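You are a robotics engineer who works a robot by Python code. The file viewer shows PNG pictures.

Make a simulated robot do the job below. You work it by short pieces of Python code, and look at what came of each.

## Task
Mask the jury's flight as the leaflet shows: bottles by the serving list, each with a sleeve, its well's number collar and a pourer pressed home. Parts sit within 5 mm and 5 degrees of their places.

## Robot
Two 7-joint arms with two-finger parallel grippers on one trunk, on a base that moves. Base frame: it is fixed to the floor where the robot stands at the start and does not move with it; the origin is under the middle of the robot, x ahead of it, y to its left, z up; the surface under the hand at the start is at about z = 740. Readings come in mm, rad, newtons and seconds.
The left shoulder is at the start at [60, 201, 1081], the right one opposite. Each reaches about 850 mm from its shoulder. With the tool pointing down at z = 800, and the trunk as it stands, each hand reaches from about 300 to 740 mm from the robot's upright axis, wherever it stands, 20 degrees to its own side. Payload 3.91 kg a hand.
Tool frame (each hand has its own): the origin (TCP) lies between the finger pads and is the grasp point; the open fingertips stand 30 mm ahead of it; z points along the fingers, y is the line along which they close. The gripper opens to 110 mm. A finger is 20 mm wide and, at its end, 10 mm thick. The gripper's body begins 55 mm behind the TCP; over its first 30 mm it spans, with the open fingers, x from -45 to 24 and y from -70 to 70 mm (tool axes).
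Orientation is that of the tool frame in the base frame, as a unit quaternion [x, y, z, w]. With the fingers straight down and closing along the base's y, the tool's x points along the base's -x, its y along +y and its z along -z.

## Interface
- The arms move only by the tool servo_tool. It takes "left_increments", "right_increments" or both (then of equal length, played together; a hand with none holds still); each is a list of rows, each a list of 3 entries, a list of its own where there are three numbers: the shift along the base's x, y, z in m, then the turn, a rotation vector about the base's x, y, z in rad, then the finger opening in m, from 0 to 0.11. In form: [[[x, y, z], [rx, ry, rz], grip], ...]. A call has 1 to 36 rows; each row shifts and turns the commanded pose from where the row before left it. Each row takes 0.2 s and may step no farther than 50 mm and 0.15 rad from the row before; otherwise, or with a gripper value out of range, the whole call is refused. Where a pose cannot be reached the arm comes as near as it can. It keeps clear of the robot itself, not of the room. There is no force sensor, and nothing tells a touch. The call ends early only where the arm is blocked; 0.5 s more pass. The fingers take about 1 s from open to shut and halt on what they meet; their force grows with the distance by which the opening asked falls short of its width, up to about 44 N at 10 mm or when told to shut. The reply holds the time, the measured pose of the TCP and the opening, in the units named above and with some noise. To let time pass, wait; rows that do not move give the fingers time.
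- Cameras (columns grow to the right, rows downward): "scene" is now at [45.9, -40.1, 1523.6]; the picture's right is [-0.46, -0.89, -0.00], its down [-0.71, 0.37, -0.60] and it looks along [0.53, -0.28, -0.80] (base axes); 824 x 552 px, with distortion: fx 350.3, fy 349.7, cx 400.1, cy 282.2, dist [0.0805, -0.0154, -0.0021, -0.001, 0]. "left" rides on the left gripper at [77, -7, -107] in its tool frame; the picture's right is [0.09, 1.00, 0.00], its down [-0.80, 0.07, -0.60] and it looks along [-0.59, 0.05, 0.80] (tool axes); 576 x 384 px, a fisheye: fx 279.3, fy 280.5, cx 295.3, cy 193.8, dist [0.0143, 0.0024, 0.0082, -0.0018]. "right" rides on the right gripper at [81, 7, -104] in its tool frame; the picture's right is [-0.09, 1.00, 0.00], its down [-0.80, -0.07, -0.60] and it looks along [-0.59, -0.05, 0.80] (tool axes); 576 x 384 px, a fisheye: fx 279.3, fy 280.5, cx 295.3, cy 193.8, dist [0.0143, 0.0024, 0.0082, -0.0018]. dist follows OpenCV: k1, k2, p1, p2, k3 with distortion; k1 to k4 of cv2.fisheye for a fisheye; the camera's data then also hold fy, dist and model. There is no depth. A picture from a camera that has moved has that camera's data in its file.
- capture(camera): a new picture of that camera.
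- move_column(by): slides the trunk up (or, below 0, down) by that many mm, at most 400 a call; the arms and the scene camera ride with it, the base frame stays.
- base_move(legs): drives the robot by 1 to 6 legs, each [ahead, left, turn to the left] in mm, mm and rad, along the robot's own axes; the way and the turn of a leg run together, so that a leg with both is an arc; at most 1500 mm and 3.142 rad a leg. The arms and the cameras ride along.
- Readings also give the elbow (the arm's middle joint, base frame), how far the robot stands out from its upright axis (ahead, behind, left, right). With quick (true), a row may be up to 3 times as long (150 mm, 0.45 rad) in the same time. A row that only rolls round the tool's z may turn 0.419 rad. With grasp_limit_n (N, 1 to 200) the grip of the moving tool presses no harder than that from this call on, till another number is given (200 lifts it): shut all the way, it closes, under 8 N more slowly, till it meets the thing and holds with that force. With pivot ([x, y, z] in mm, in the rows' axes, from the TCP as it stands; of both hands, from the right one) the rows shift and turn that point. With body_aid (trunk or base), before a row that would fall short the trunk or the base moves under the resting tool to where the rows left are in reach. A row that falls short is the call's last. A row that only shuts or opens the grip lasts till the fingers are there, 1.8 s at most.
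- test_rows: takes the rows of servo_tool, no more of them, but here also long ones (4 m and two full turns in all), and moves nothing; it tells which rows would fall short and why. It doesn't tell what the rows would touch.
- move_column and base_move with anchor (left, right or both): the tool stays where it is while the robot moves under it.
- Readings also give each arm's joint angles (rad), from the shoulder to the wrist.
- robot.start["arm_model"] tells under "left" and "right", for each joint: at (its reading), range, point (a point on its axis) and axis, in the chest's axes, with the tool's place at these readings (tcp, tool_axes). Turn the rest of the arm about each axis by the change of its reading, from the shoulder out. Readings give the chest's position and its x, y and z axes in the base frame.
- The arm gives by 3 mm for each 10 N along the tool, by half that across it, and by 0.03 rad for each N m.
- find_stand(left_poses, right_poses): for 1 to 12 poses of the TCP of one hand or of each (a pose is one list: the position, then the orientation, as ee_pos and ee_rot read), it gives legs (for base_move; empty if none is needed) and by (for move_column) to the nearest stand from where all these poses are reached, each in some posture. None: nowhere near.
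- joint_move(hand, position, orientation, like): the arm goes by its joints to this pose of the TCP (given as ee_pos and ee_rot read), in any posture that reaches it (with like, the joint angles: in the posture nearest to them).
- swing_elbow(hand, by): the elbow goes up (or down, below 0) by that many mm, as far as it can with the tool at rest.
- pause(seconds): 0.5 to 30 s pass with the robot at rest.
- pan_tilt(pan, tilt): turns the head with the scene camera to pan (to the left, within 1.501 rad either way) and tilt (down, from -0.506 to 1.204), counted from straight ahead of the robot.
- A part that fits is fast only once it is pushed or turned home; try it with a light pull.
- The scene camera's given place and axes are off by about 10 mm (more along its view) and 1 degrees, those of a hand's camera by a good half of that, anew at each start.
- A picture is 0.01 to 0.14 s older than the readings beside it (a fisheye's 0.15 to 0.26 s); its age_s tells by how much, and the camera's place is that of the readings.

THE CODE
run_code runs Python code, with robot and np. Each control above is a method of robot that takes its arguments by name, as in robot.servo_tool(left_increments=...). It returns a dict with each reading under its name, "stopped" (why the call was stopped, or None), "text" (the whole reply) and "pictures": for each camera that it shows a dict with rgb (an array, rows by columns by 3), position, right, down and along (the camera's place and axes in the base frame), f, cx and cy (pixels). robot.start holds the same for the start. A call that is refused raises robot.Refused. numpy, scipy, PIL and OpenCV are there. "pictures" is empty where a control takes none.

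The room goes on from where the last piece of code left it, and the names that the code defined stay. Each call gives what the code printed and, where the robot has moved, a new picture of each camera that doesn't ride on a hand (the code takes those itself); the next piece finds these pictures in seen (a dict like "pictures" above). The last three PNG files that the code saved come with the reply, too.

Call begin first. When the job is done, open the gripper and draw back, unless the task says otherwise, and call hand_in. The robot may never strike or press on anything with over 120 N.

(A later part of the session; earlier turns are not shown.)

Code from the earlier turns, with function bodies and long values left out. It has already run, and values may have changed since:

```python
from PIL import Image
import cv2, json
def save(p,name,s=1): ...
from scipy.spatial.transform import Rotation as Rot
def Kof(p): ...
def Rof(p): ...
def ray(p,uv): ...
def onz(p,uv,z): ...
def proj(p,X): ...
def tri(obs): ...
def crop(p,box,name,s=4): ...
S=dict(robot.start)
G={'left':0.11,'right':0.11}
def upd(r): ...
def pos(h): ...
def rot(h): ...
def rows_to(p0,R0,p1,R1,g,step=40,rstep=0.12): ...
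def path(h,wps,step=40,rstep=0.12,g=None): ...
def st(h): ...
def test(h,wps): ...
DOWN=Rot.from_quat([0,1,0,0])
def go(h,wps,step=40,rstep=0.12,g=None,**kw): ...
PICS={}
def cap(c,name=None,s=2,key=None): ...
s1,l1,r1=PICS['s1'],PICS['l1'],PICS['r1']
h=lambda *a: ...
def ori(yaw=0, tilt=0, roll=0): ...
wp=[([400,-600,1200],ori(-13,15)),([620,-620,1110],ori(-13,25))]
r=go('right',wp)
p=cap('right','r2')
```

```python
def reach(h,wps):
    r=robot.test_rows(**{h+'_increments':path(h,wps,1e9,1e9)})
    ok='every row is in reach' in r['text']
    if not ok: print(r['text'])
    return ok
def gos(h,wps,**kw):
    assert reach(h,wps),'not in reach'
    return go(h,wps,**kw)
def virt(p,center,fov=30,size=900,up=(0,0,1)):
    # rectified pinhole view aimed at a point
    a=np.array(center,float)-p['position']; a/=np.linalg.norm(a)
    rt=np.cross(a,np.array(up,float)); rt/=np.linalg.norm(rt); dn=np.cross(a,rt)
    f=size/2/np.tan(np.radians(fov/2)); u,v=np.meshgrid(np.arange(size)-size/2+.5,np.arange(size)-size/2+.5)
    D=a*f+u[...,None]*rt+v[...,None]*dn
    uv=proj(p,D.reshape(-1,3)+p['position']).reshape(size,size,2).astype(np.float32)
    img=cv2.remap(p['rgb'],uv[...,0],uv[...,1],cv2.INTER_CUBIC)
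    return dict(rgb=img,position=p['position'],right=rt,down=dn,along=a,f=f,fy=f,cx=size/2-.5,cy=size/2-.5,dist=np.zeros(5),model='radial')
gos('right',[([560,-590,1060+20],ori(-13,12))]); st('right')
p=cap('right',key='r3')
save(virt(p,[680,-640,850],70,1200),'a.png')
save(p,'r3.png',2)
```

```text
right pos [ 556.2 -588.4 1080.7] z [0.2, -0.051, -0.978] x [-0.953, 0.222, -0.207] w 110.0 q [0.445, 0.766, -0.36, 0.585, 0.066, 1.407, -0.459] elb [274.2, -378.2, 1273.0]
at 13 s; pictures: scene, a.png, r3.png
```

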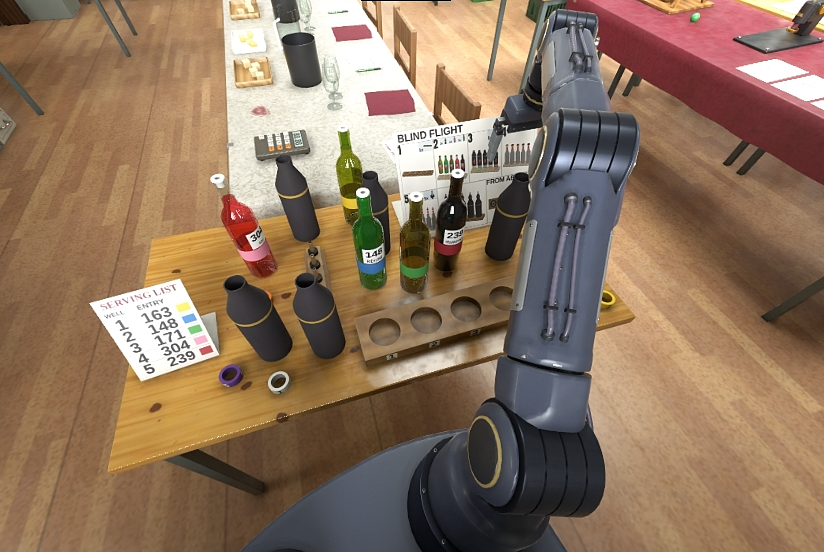

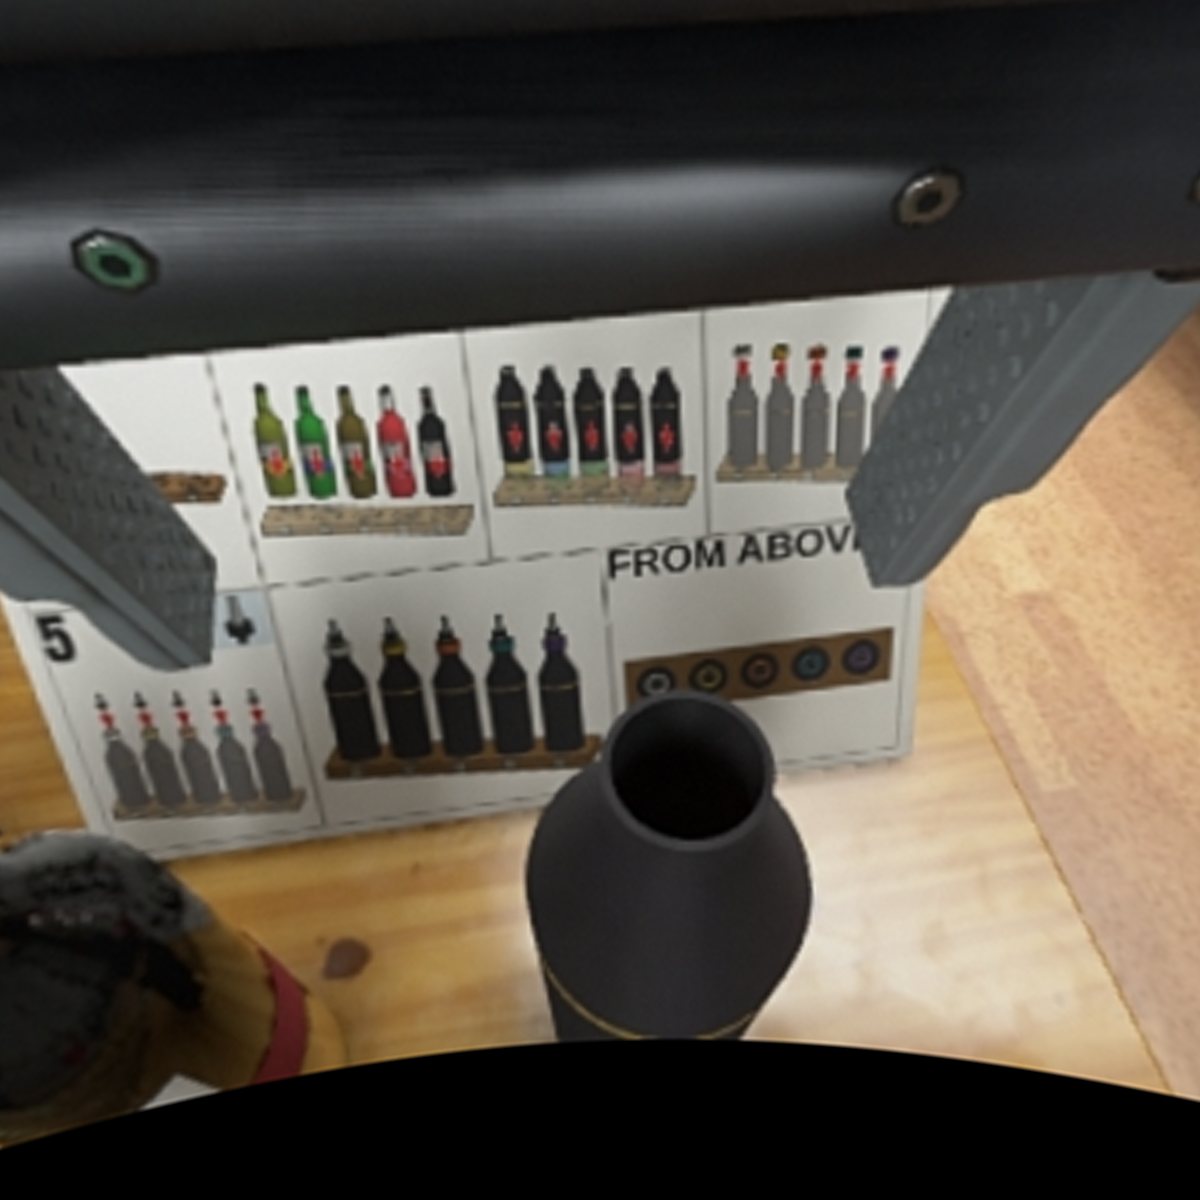

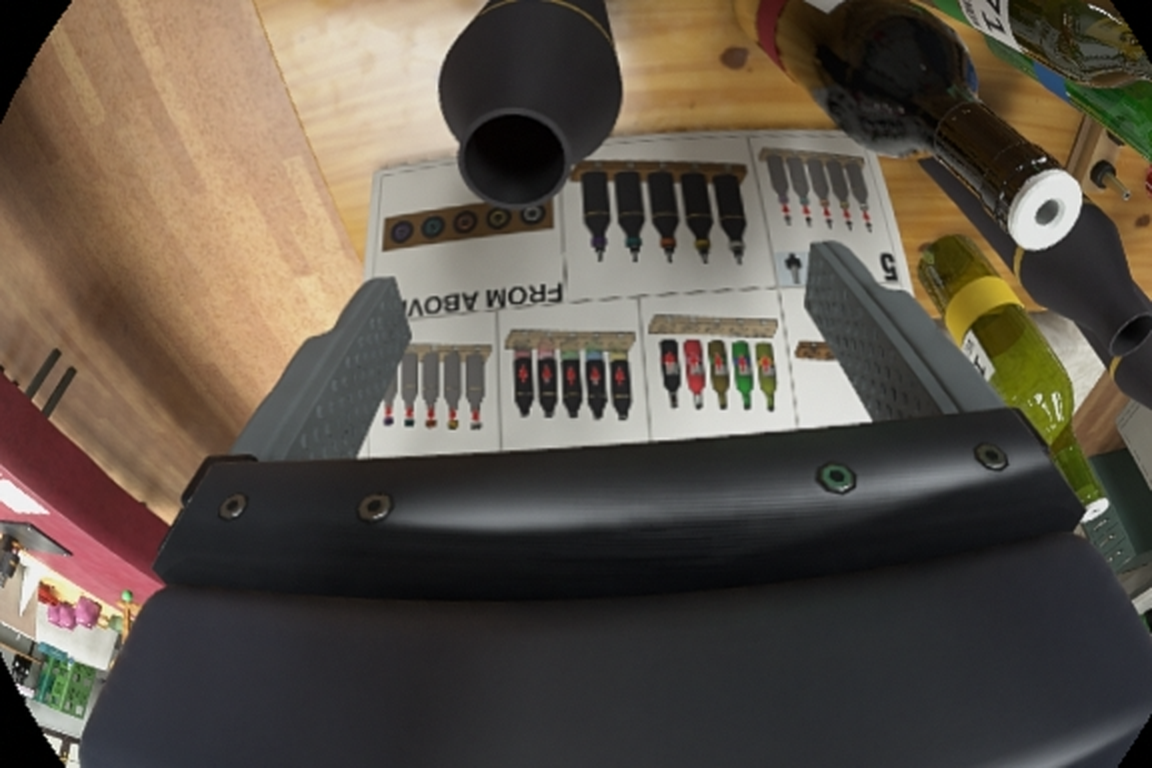

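```python
gos('right',[([400,-560,1180],ori(-13,0))]); cap('right',key='r4')
gos('left',[([400,400,1200],ori(0,0,-70)),([400,450,1150],ori(0,0,-140))]); st('left')
cap('left','l2')
gos('left',[([400,480,1100],ori(0,0,-140)*Rot.from_euler('y',-25,degrees=True))]); st('left')
cap('left','l3')
print(S['stands out'])
```

```text
left pos [ 400.1  448.1 1151.5] z [0.001, -0.004, -1.0] x [0.765, -0.644, 0.003] w 109.9 q [-0.12, 0.187, -0.62, 1.381, -0.199, 1.447, 1.97] elb [122.3, 309.1, 1395.7]
left pos [ 399.   479.6 1099.6] z [-0.328, 0.279, -0.903] x [0.692, -0.58, -0.431] w 109.9 q [-0.171, 0.438, -0.738, 1.363, -0.431, 1.459, 2.04] elb [198.2, 281.0, 1378.3]
[525.0, 287.0, 544.0, 630.0]
at 21 s; pictures: scene, l2.png, l3.png
```

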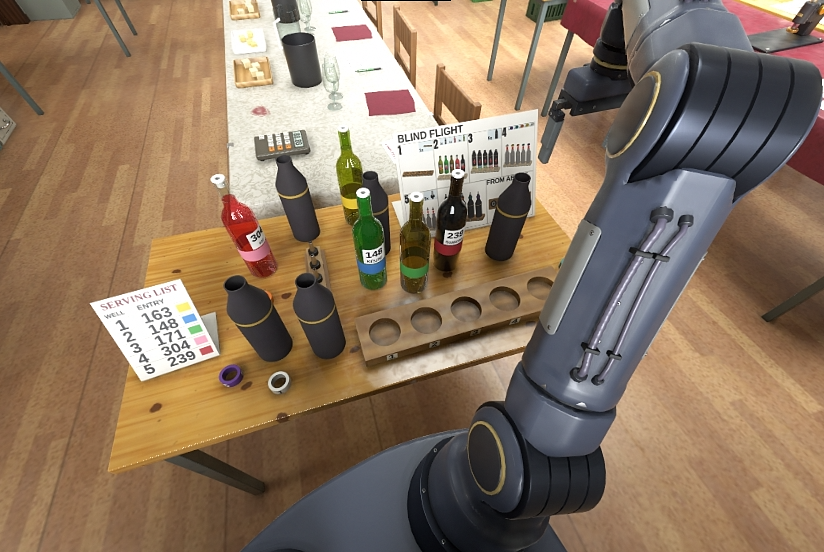

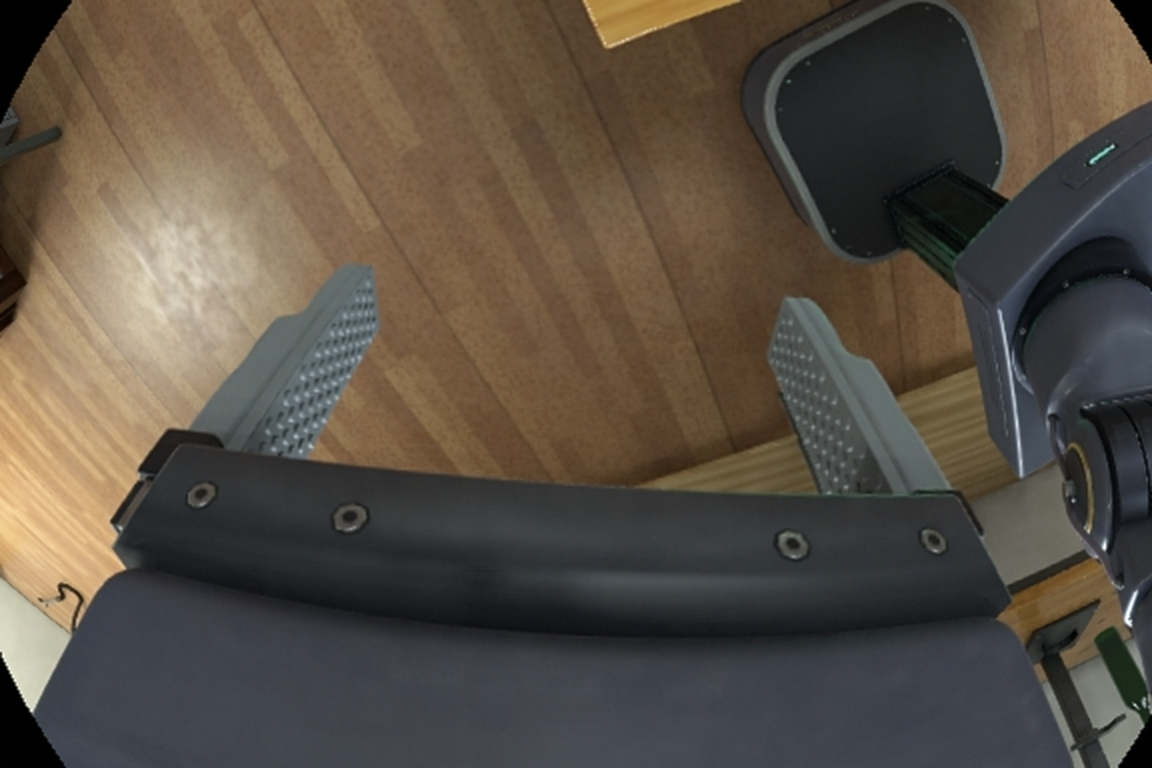

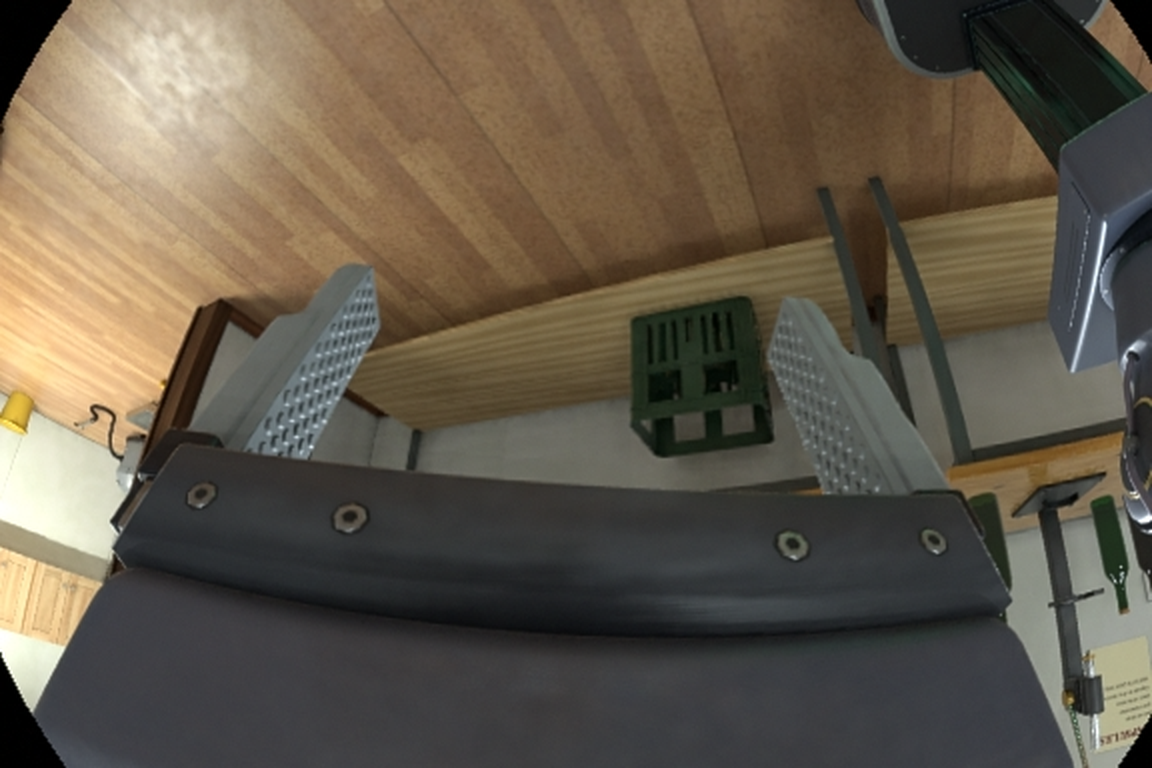

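```python
l2,l3=PICS['l2'],PICS['l3']
print('trunk corner',tri([(l2,h(960,262)),(l3,h(1064,147))]))
print('trunk rear top',tri([(l2,h(1021,474)),(l3,h(1073,370))]))
for z in (800,850,900):
    print(z,[onz(s1,h(*uv),z) for uv in [(935,857),(800,885),(650,965),(490,1100)]],[onz(l2,h(*uv),z) for uv in [(960,262),(1030,180),(1150,102)]])
print('base top',[onz(l2,h(*uv),250) for uv in [(775,80),(850,25),(930,3),(1003,160),(860,262)]])
print('legs', onz(s1,h(525,985),0), onz(s1,h(375,905),690), onz(s1,h(1165,680),690))
AM=robot.start['arm_model']
def chest():
    return np.array(S['chest position'],float),np.array(S['chest axes'],float).T
def fk(hd,q,c=None):
    m=AM[hd]; R=np.eye(3); t=np.zeros(3); pts=[]; axs=[]
    for i in range(7):
        a=np.array(m['axis'][i]);a/=np.linalg.norm(a); p=np.array(m['point'][i])
        pts.append(R@p+t); axs.append(R@a)
        Ri=Rot.from_rotvec(a*(q[i]-m['at'][i])).as_matrix()
        t=R@(p-Ri@p)+t; R=R@Ri
    tcp=R@np.array(m['tcp'])+t; Rt=R@np.array(m['tool_axes']).T
    cp,cR=c if c is not None else chest()
    return cR@tcp+cp,cR@Rt,np.array(pts)@cR.T+cp,np.array(axs)@cR.T
for hd in('left','right'):
    a=fk(hd,S[hd+'_joint angles']); print(a[0],pos(hd)); print(a[2])
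```

```text
trunk corner (array([114.8, 210.8, 818.4]), [array([-1.2,  1.2]), array([ 1.7, -0.9])])
trunk rear top (array([-119.7,  222.6,  913.4]), [array([-0.3,  0.2]), array([ 0.3, -0.2])])
800 [array([ 151.8, -243.6,  800. ]), array([ 190.1, -115.4,  800. ]), array([195.3,  32.1, 800. ]), array([169. , 173.7, 800. ])] [array([101.2, 199.2, 800. ]), array([145.5,  91.7, 800. ]), array([ 153.5, -105.9,  800. ])]
850 [array([ 144.4, -229.5,  850. ]), array([ 180.1, -110.1,  850. ]), array([185. ,  27.1, 850. ]), array([160.5, 159. , 850. ])] [array([140.8, 221.5, 850. ]), array([180.3, 125.7, 850. ]), array([187.4, -50.3, 850. ])]
900 [array([ 137.1, -215.4,  900. ]), array([ 170.1, -104.9,  900. ]), array([174.6,  22.2, 900. ]), array([151.9, 144.2, 900. ])] [array([180.4, 243.8, 900. ]), array([215.1, 159.8, 900. ]), array([221.3,   5.3, 900. ])]
base top [array([217.8, 176.1, 250. ]), array([240.8,  -2.2, 250. ]), array([ 210.2, -176.8,  250. ]), array([-158.2, -222.8,  250. ]), array([-202.7,  179.9,  250. ])]
legs [440.7 321.7   0. ] [409.8 277.5 690. ] [ 215.1 -664.7  690. ]
[ 397.5  482.6 1099.9] [ 399.   479.6 1099.6]
[[  60.   148.2  929.4]
 [  60.1  203.4 1080.6]
 [ 102.5  228.1 1169.3]
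 [ 201.5  285.7 1376.4]
 [ 285.7  330.6 1347.1]
 [ 464.8  425.9 1285. ]
 [ 441.9  445.2 1221.8]]
[ 400.1 -556.4 1180.7] [ 401.2 -559.1 1179.9]
[[  60.  -144.3  929.7]
 [  60.1 -199.4 1080.8]
 [  93.7 -243.  1166. ]
 [ 172.  -344.7 1364.7]
 [ 244.9 -412.5 1371.5]
 [ 399.9 -556.7 1385.7]
 [ 400.  -556.6 1315.7]]
at 21 s; pictures: none, as the robot has not moved
```

```python
gos('left',[([400,450,1170],ori(0,0,-140)),([400,350,1180],ori(0,0,-70)),([380,300,1180],ori(0,0,0))])
gos('right',[([330,-450,1180],ori(0,0))])
r=upd(robot.move_column(by=60)); 
TH=np.radians(-11.0)
U=np.array([np.cos(TH),np.sin(TH),0]); V=np.array([-np.sin(TH),np.cos(TH),0])
def W(u,v,z): return U*u+V*v+np.array([0,0,z])
def T(X): X=np.array(X,float); return np.array([X[...,:3]@U,X[...,:3]@V,X[...,2]]).T
def base_to(u,v,hd=TH):
    x,y,t=S['robot x, y, heading']; legs=[]
    if abs(hd-t)>0.01: legs.append([0,0,float(hd-t)]); t=hd
    d=W(u,v,0)[:2]-[x,y]
    legs.append([float(d[0]*np.cos(t)+d[1]*np.sin(t)),float(-d[0]*np.sin(t)+d[1]*np.cos(t)),0])
    r=upd(robot.base_move(legs=legs)); x,y,t=S['robot x, y, heading']; print('base',T([x,y,0]),np.degrees(t),S['chest position']); return r
r=base_to(60,-150); print(r['text'])
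upd(robot.pan_tilt(pan=0,tilt=0.95))
cap('scene','s2');
```

```text
base [  67.  -152.2    0. ] -11.058085446024888 [37.0, -161.5, 1139.6]
clock: 32.3
left_ee_pos: [467.4, 59.6, 1239.8]
left_ee_rot: [0.093, 0.996, 0.0, -0.003]
left_width: 109.9
left_joint angles: [-0.326, 0.031, -0.3, 1.599, -0.34, 1.531, 0.049]
left_elbow: [162.7, 134.9, 1459.4]
right_ee_pos: [273.0, -665.6, 1240.2]
right_ee_rot: [0.095, 0.995, -0.002, 0.0]
right_width: 110.0
right_joint angles: [0.065, -0.04, -0.361, 1.497, -0.335, 1.531, -0.442]
right_elbow: [21.4, -478.2, 1457.7]
trunk travel left (down, up): [-585.0, 5.0]
robot x, y, heading: [36.7, -162.2, -0.193]
stands out: [428.0, 287.0, 374.0, 520.0]
chest position: [37.0, -161.5, 1139.6]
chest axes: [[0.9814, -0.1921, -0.0013], [0.1921, 0.9814, 0.0007], [0.0012, -0.0009, 1.0]]
head pan, tilt: [-0.482, 0.923]
at 34 s; pictures: scene, s2.png
```

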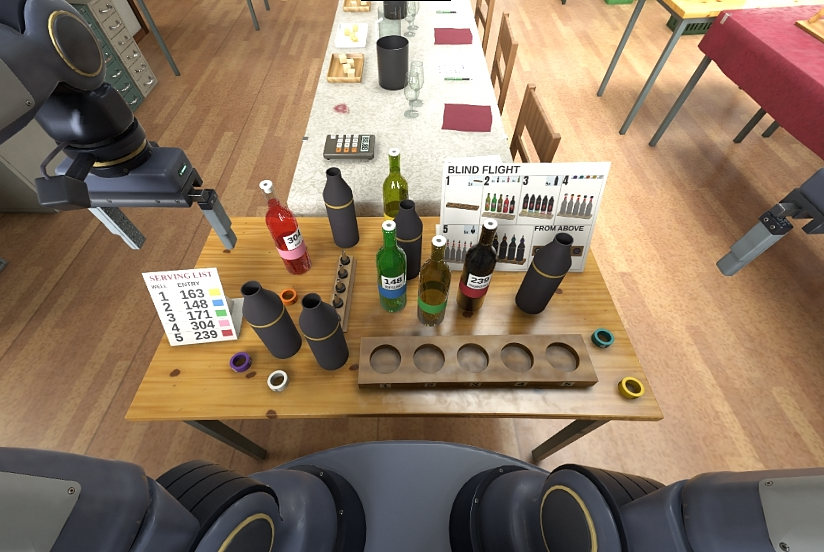

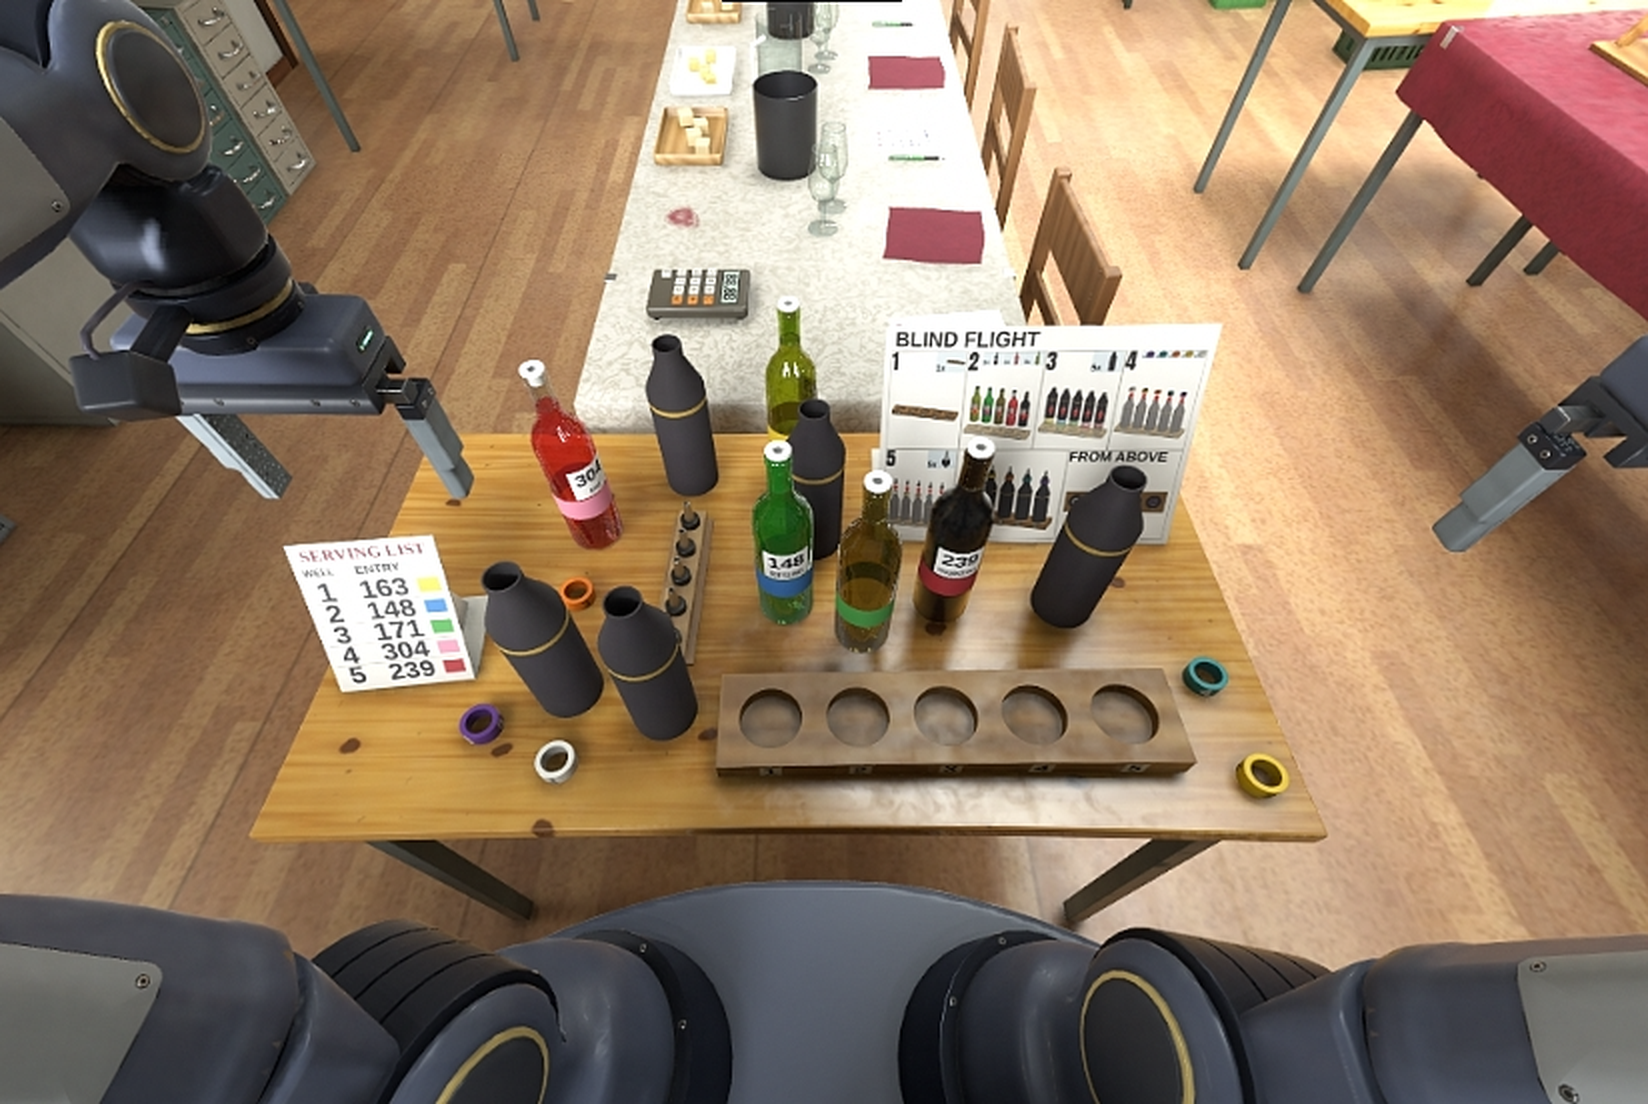

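```python
def oT(yaw=0,tilt=0,roll=0): return ori(yaw+np.degrees(TH),tilt,roll)
rr=[robot.pause(seconds=0.5) for i in range(5)]
print(np.array([r['right_ee_pos'] for r in rr])); print([r['right_ee_rot'] for r in rr]); print([r['robot x, y, heading'] for r in rr])
cc=[robot.capture(camera='right')['pictures']['right'] for i in range(4)]
print([ (c['position'].tolist(),c['along'].tolist()) for c in cc])
CAL={'left':[],'right':[]}
def shot(hd):
    upd(robot.pause(seconds=0.5)); p=cap(hd); p['q']=S[hd+'_joint angles']; return p
poses=[(450,-600,1140,0,0,0),(450,-600,1120,0,0,50),(450,-450,1130,0,-10,-45),(520,-330,1120,0,0,0),(560,-280,1120,0,0,-70),(600,-280,1130,0,10,-130),(560,-200,1140,0,0,-60),(520,-200,1130,0,0,20),(520,-300,1130,0,0,80),(500,-400,1200,0,15,0),(400,-300,1130,0,-5,0)]
for u,v,z,a,b,c in poses:
    wp=[(W(u,v,z),oT(a,b,c))]
    if reach('right',wp):
        go('right',wp); CAL['right'].append(shot('right'))
    else: print('skip',u,v,z,a,b,c)
def sheet(ps,name,cols=3,s=1):
    n=len(ps); rows=(n+cols-1)//cols; H,Wd=ps[0]['rgb'].shape[:2]
    im=np.zeros((rows*H,cols*Wd,3),np.uint8)
    for i,p in enumerate(ps): im[i//cols*H:(i//cols+1)*H,i%cols*Wd:(i%cols+1)*Wd]=p['rgb']
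    im=Image.fromarray(im); im.resize((int(im.width*s),int(im.height*s)),Image.LANCZOS).save(name)
sheet(CAL['right'],'a.png')
```

```text
[[ 273.5 -665.  1241.3]
 [ 273.5 -665.1 1241.3]
 [ 273.5 -665.1 1241.3]
 [ 273.5 -665.1 1241.3]
 [ 273.5 -665.1 1241.3]]
[[0.095, 0.995, -0.002, 0.0], [0.095, 0.995, -0.002, 0.0], [0.095, 0.995, -0.002, 0.0], [0.095, 0.995, -0.002, 0.0], [0.095, 0.995, -0.002, 0.0]]
[[36.7, -162.0, -0.193], [36.7, -162.0, -0.193], [36.7, -162.0, -0.193], [36.7, -162.0, -0.193], [36.7, -162.0, -0.193]]
[([195.4, -642.1, 1345.6], [0.5705, -0.1668, -0.8042]), ([195.4, -642.1, 1345.6], [0.5705, -0.1668, -0.8042]), ([195.4, -642.1, 1345.6], [0.5705, -0.1668, -0.8042]), ([195.4, -642.1, 1345.6], [0.5705, -0.1668, -0.8042])]
at 67 s; pictures: scene, a.png
```

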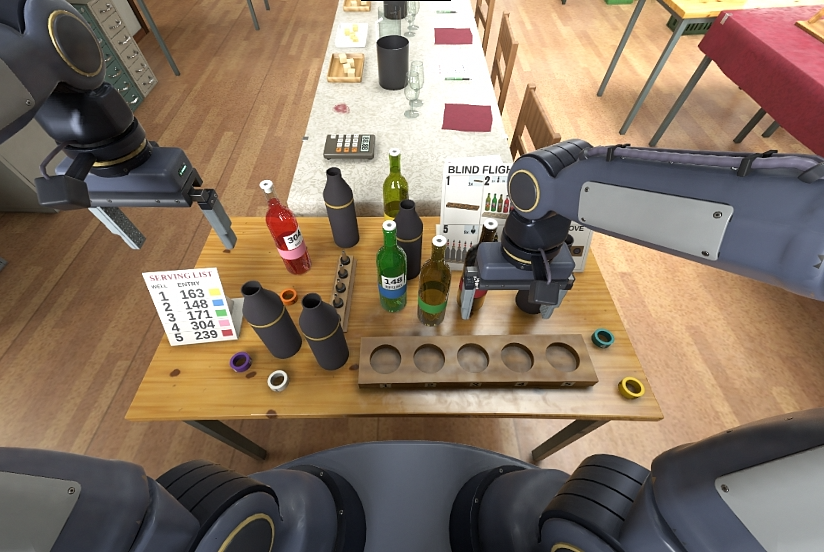

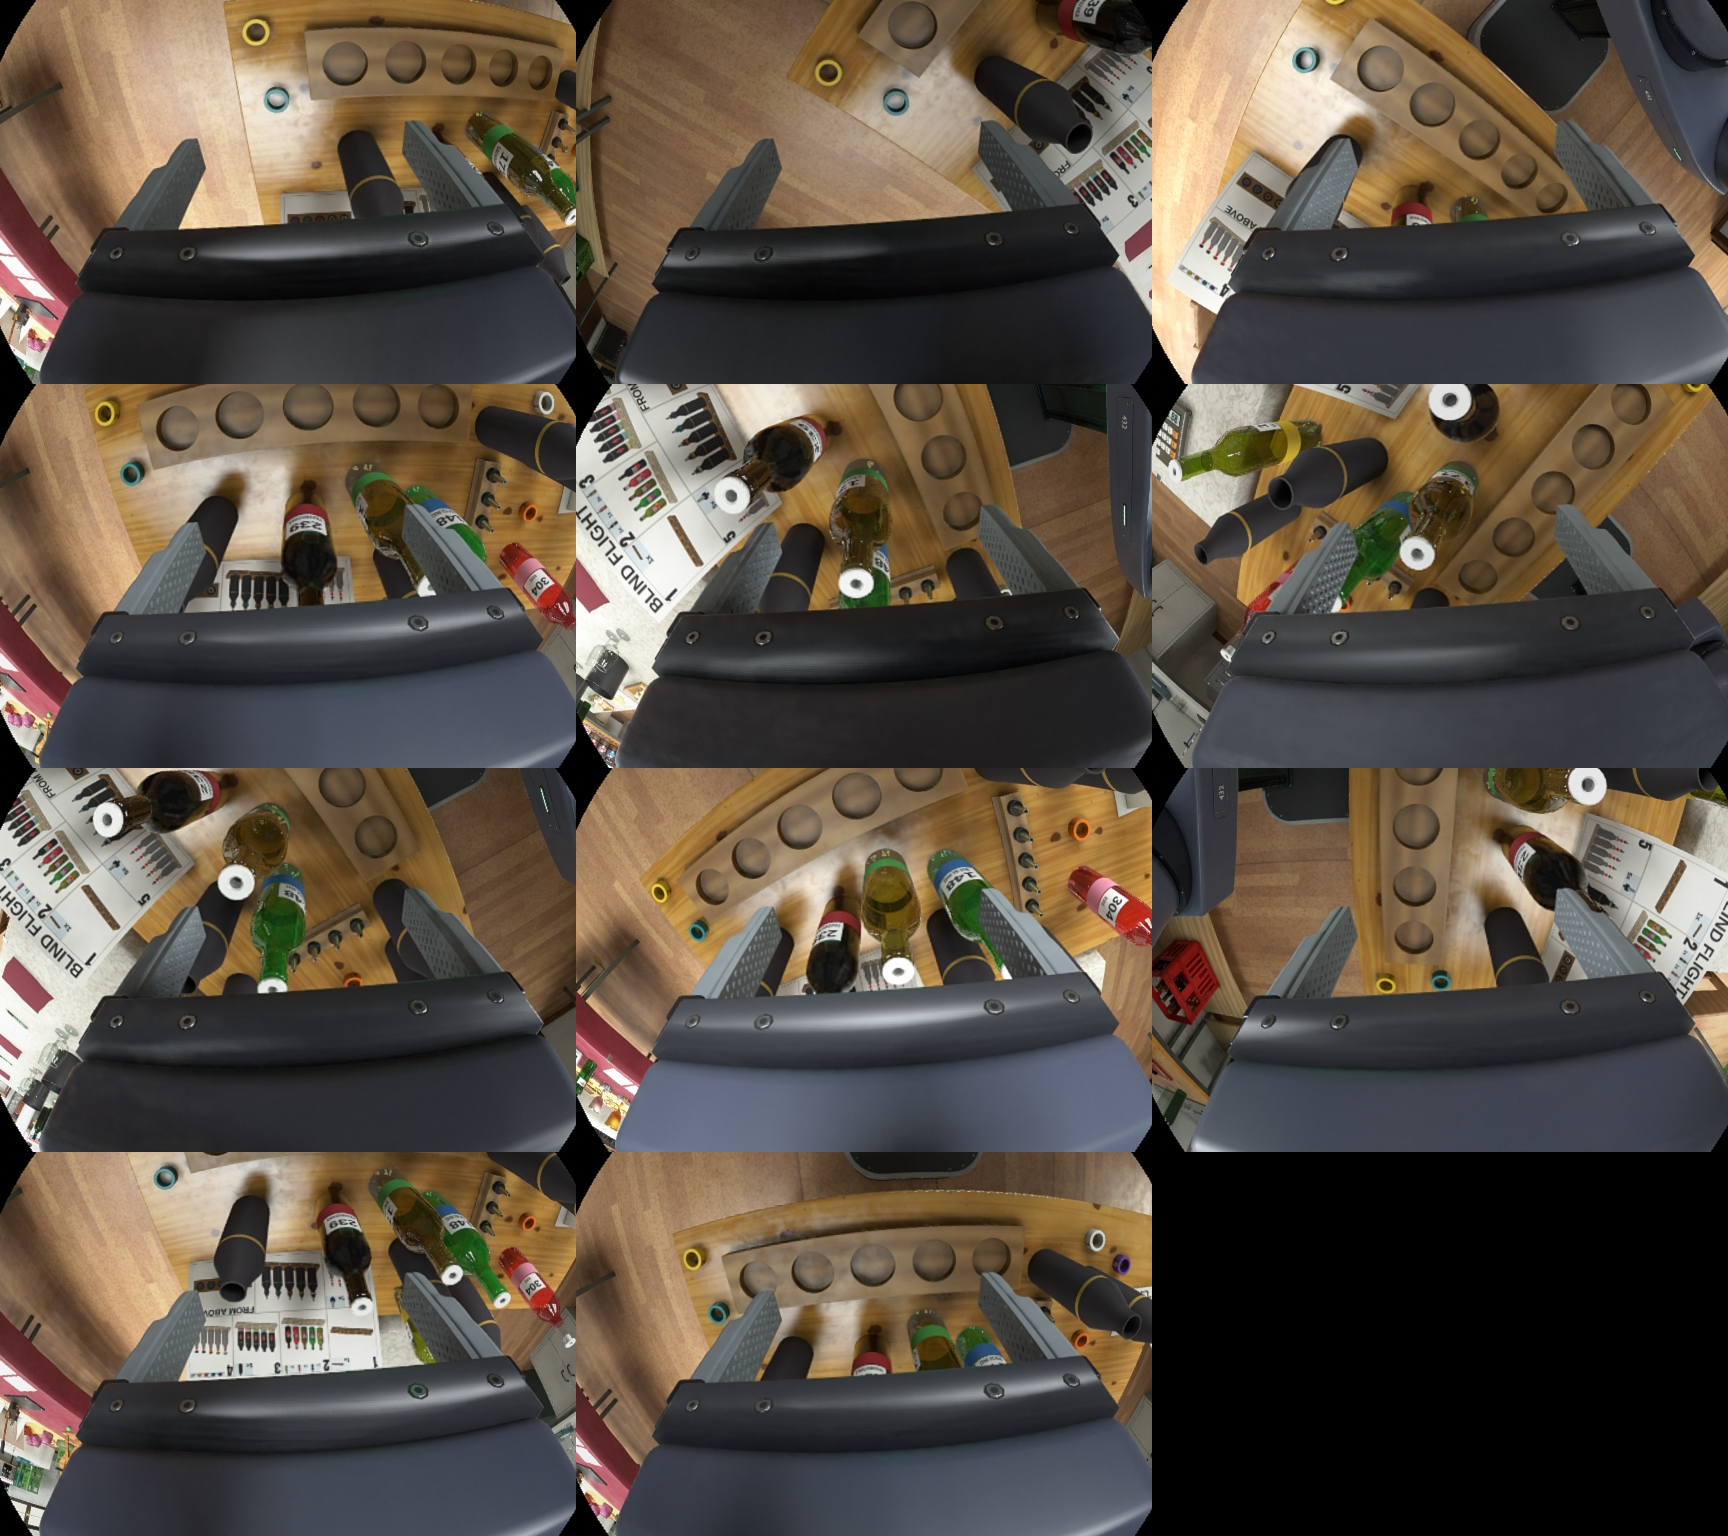

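```python
gos('right',[(W(400,-620,1200),oT(0,0,0))])
poses=[(450,200,1130,0,0,0),(470,150,1100,0,0,-60),(600,150,1110,0,0,-110),(650,100,1110,0,0,-40),(680,80,1120,0,10,0),(620,60,1120,0,0,60),(600,-60,1120,0,0,100),(600,-120,1120,0,0,45),(560,-140,1120,0,0,0),(450,-200,1120,0,0,0),(450,-150,1120,0,0,70),(500,-50,1200,0,15,0),(400,50,1110,0,-8,0)]
for u,v,z,a,b,c in poses:
    wp=[(W(u,v,z),oT(a,b,c))]
    if reach('left',wp):
        go('left',wp); CAL['left'].append(shot('left'))
    else: print('skip',u,v,z,a,b,c)
sheet(CAL['left'],'a.png')
gos('left',[(W(400,300,1200),oT(0,0,0))])
cap('scene',key='s3');
```

```text
at 105 s; pictures: scene, a.png
```

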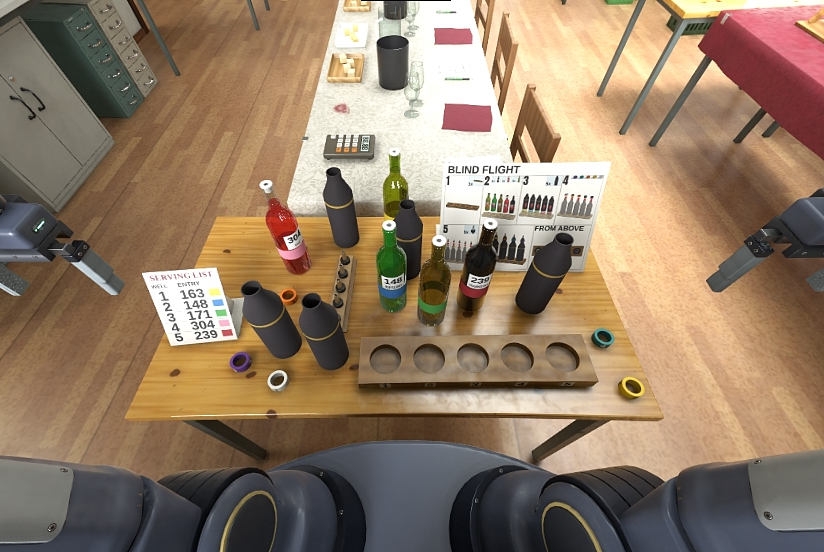

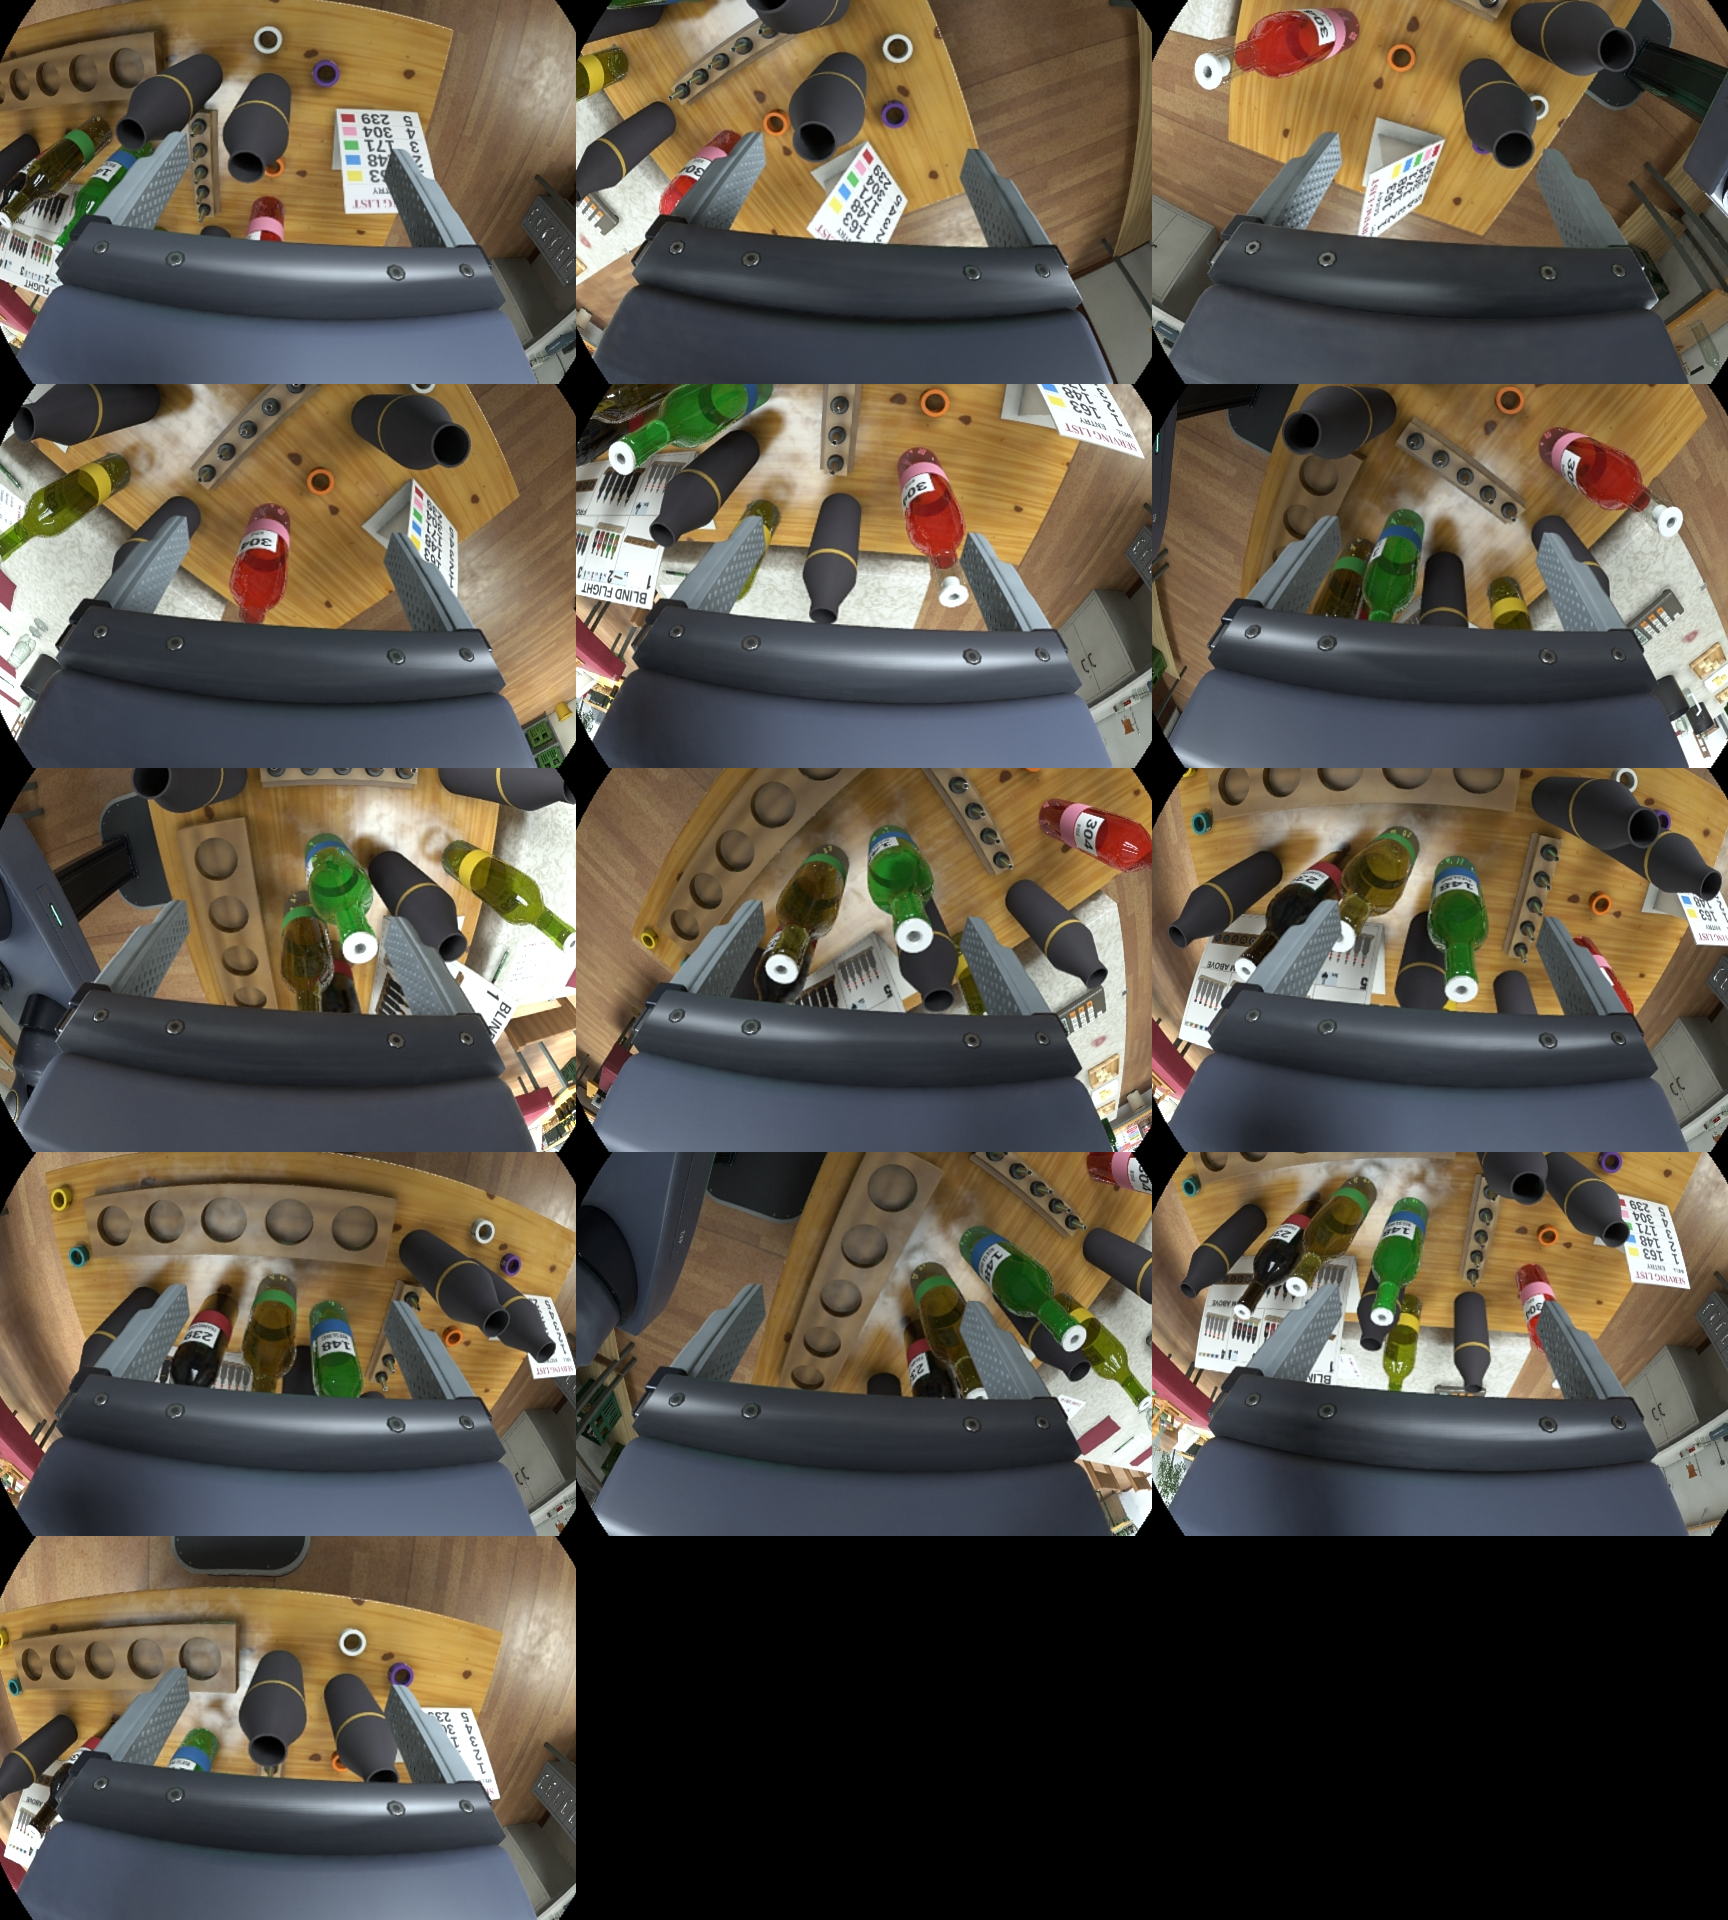

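```python
from scipy.optimize import least_squares
RO=[dict(yellow=(256,32),teal=(277,98),w5=(345,63),w4=(405,62),w3=(458,64),w2=(503,68),w1=(540,72)),
dict(yellow=(828,72),teal=(896,101),w5=(912,24),sE=(1078,137)),
dict(teal=(1305,59),w5=(1381,68),w4=(1432,104),w3=(1479,139),w2=(1519,171),w1=(1552,197)),
dict(yellow=(105,412),teal=(131,473),w5=(178,428),w4=(239,414),w3=(308,407),w2=(376,405),w1=(438,407),white=(545,402),orange=(530,511)),
dict(b239=(732,495),b171=(856,583),w2=(944,457),w1=(964,510)),
dict(b239=(1450,399),b171=(1416,552),sD=(1280,492),w1=(1478,576),w2=(1513,537),w3=(1553,493),w4=(1593,446),b163=(1174,468),sC=(1201,551)),
dict(b239=(110,819),b171=(236,882),w1=(376,837)),
dict(b171=(898,970),orange=(1081,828),yellow=(659,892),teal=(698,931),w5=(712,887),w4=(750,857),w3=(799,825),w2=(857,796)),
dict(b171=(1587,783),w3=(1416,826),w4=(1414,886),w5=(1413,936),yellow=(1386,984),teal=(1441,981)),
dict(teal=(165,1177),sE=(233,1291),b239=(362,1306),b171=(452,1274),b148=(502,1300),orange=(528,1223)),
dict(yellow=(693,1258),teal=(717,1312),w5=(759,1280),w4=(813,1271),w3=(873,1265),w2=(933,1260),w1=(990,1257),white=(1096,1239),purple=(1122,1264),orange=(1080,1338),sB=(1131,1328))]
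LO=[dict(white=(267,39),purple=(326,72),sA=(246,166),sB=(131,133),w1=(127,67),w2=(84,71)),
dict(white=(898,47),purple=(895,114),orange=(776,124),sA=(817,141)),
dict(b304=(1211,72),orange=(1401,58),sA=(1514,149),sB=(1616,49)),
dict(orange=(320,481),sA=(451,445)),
dict(b148=(621,459),b304=(952,594),orange=(934,402),sD=(663,533),sC=(824,615)),
dict(orange=(1510,400),b304=(1668,521),sB=(1301,432),w1=(1321,475)),
dict(b148=(360,946),w1=(216,858),w2=(229,913),w3=(240,961),sD=(454,946)),
dict(b148=(914,936),b171=(782,967),sD=(938,998),sC=(1097,976),w2=(773,804),w3=(735,850),w4=(706,890),w5=(684,923),yellow=(649,939)),
dict(b148=(1461,988),b171=(1343,937),b239=(1246,966),teal=(1200,823),orange=(1601,903),sB=(1643,828),sE=(1179,936)),
dict(w1=(354,1228),w2=(289,1222),w3=(224,1220),w4=(163,1221),w5=(115,1225),yellow=(59,1198),teal=(78,1256),white=(484,1231),purple=(511,1264),orange=(454,1336)),
dict(w1=(892,1187),w2=(864,1245),w3=(840,1297),w4=(822,1342),b148=(1073,1337)),
dict(b148=(1382,1316),b171=(1296,1286),b239=(1242,1310),orange=(1549,1236),sB=(1528,1186),sA=(1618,1233),teal=(1190,1186)),
dict(white=(352,1641),purple=(401,1675),sB=(268,1750),w1=(199,1658),w2=(145,1659),w3=(99,1660),w4=(61,1662),w5=(31,1664))]
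OBS=[]
for hd,L in(('right',RO),('left',LO)):
    for i,d in enumerate(L):
        for n,uv in d.items(): OBS.append([CAL[hd][i],n,np.array(uv,float)-[i%3*576,i//3*384]])
s2=PICS['s2']
for n,uv in dict(b304=(532,369),b163=(788,302),b148=(778,450),b171=(878,481),b239=(980,446),sA=(503,577),sB=(623,601),sC=(665,343),sD=(814,409),sE=(1128,478),w1=(770,716),w2=(858,716),w3=(946,715),w4=(1034,714),w5=(1125,713),teal=(1206,674),yellow=(1263,774),white=(555,760),purple=(480,722),orange=(576,592)).items(): OBS.append([s2,n,h(*uv)-.25])
for n,uv in dict(b304=(435,356),b163=(685,258),b148=(726,384),b171=(832,391),b239=(915,346),sA=(470,567),sB=(612,561),sC=(566,318),sD=(740,351),sE=(1043,354),w1=(768,663),w2=(851,640),w3=(931,618),w4=(1008,596),w5=(1084,576),white=(557,763),teal=(1137,528)).items(): OBS.append([s1,n,h(*uv)-.25])
OFF={c:np.zeros(6) for c in('left','right','scene')}
def corr(p,off=None):
    if p.get('corr'): return p
    o=OFF[p['cam']] if off is None else off
    R=Rof(p); R2=R@Rot.from_rotvec(o[3:]).as_matrix()
    q=dict(p); q['position']=p['position']+R@o[:3]; q['right'],q['down'],q['along']=R2.T; q['corr']=True
    return q
def bundle(OBS,fs=1.0):
    names=sorted({o[1] for o in OBS}); cams=['left','right','scene']
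    X0=np.array([tri([(corr(p),uv) for p,n,uv in OBS if n==m])[0] for m in names])
    grp={}
    for p,n,uv in OBS: grp.setdefault(id(p),[p,[],[]]); grp[id(p)][1].append(names.index(n)); grp[id(p)][2].append(uv)
    def res(x):
        X=x[18:].reshape(-1,3); out=[]
        for p,idx,uv in grp.values():
            o=x[6*cams.index(p['cam']):][:6]
            out.append((proj(corr(p,o),X[idx]).reshape(-1,2)-np.array(uv)).ravel())
        out.append(x[:18]/np.tile([10,10,10,.02,.02,.02],3)*.5)
        return np.concatenate(out)
    x0=np.r_[np.concatenate([OFF[c] for c in cams]),X0.ravel()]
    s=least_squares(res,x0,loss='soft_l1',f_scale=fs,x_scale='jac')
    for i,c in enumerate(cams): OFF[c]=s.x[6*i:6*i+6]; print(c,OFF[c][:3],np.round(np.degrees(OFF[c][3:]),2).tolist())
    print('rms',np.sqrt(np.mean(s.fun[:-18]**2)))
    return dict(zip(names,s.x[18:].reshape(-1,3)))
P=bundle(OBS)
for n in P: print(n,T(P[n]))
for p,n,uv in OBS:
    e=proj(corr(p),P[n])-uv
    if np.linalg.norm(e)>2: print(p['cam'],n,uv,e)
```

```text
left [4.3 1.9 7.1] [-0.23, -0.11, -0.05]
right [-2.3 11.1  9.9] [-0.42, -0.21, 0.13]
scene [-3.6  6.   6.3] [0.26, -0.61, 0.35]
rms 0.7253574414463496
b148 [ 651.9 -115.9 1042. ]
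b163 [ 916.  -123.8 1037.9]
b171 [ 607.4 -219.  1040.9]
b239 [ 652.8 -329.9 1040.9]
b304 [ 775.1  167.  1048.2]
orange [664.8 177.7 755.1]
purple [471.7 255.7 754. ]
sA [523.1 160.  993.1]
sB [493.1  35.4 993.1]
sC [901.1  38.3 989.5]
sD [ 770.6 -155.9  991.8]
sE [ 651.5 -496.2  992.1]
teal [ 534.1 -646.   754.5]
w1 [ 466.7 -100.8  771.3]
w2 [ 469.  -206.3  771.1]
w3 [ 470.1 -312.3  772. ]
w4 [ 471.4 -418.7  771.9]
w5 [ 472.6 -523.2  772. ]
white [422.4 153.6 757.8]
yellow [ 408.3 -666.5  755.1]
right sB [555. 176.] [ 0.2 -2.3]
left w2 [84. 71.] [-0.3  2.1]
left b148 [45. 75.] [ 0.5 -2.1]
left w1 [169.  91.] [-2.9 -1. ]
left sD [454. 178.] [-2.4 -0.4]
left b171 [206. 199.] [0.8 2. ]
left b171 [191. 169.] [-4.1 -1.3]
left b239 [ 94. 198.] [1.1 2.8]
left sA [466.  81.] [-2.3 -0.2]
at 105 s; pictures: none, as the robot has not moved
```

```python
def grip(hd,w,n=1,**kw):
    G[hd]=w/1000
    r=upd(robot.servo_tool(**{hd+'_increments':[[[0,0,0],[0,0,0],w/1000]]*n},**kw)); return S[hd+'_width']
def toolcam(p):
    # camera in tool frame
    p=corr(p); Ri=p['R'].inv(); q=dict(p)
    q['position']=Ri.apply(p['position']-p['tcp'])
    for k in('right','down','along'): q[k]=Ri.apply(p[k])
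    return q
FW={}
for hd in('left','right'):
    FW[hd]=[]
    for w in (110,70,30,0):
        grip(hd,w); p=shot(hd); p['w']=S[hd+'_width']; FW[hd].append(p)
    print([p['w'] for p in FW[hd]])
    grip(hd,110)
def fsheet(hd,name):
    ims=[]
    for p in FW[hd]:
        s=5; box=(150,100,450,200)
        im=np.array(Image.fromarray(p['rgb']).crop(box).resize((300*s,100*s),Image.BICUBIC))
        for q,col in((toolcam(p),(255,0,0)),(toolcam(dict(p,corr=True)),(0,255,0))):
            for sx in(-10,10):
                for sy in(-1,1):
                    uv=(proj(q,[sx,sy*p['w']/2,30])-box[:2]+.5)*s
                    cv2.circle(im,(int(uv[0]),int(uv[1])),4,col,-1)
        ims.append(im)
    Image.fromarray(np.vstack(ims)).save(name)
fsheet('left','a.png'); fsheet('right','b.png')
```

```text
[109.9, 70.0, 29.9, 0.2]
[110.0, 70.0, 30.0, 0.0]
at 118 s; pictures: scene, a.png, b.png
```

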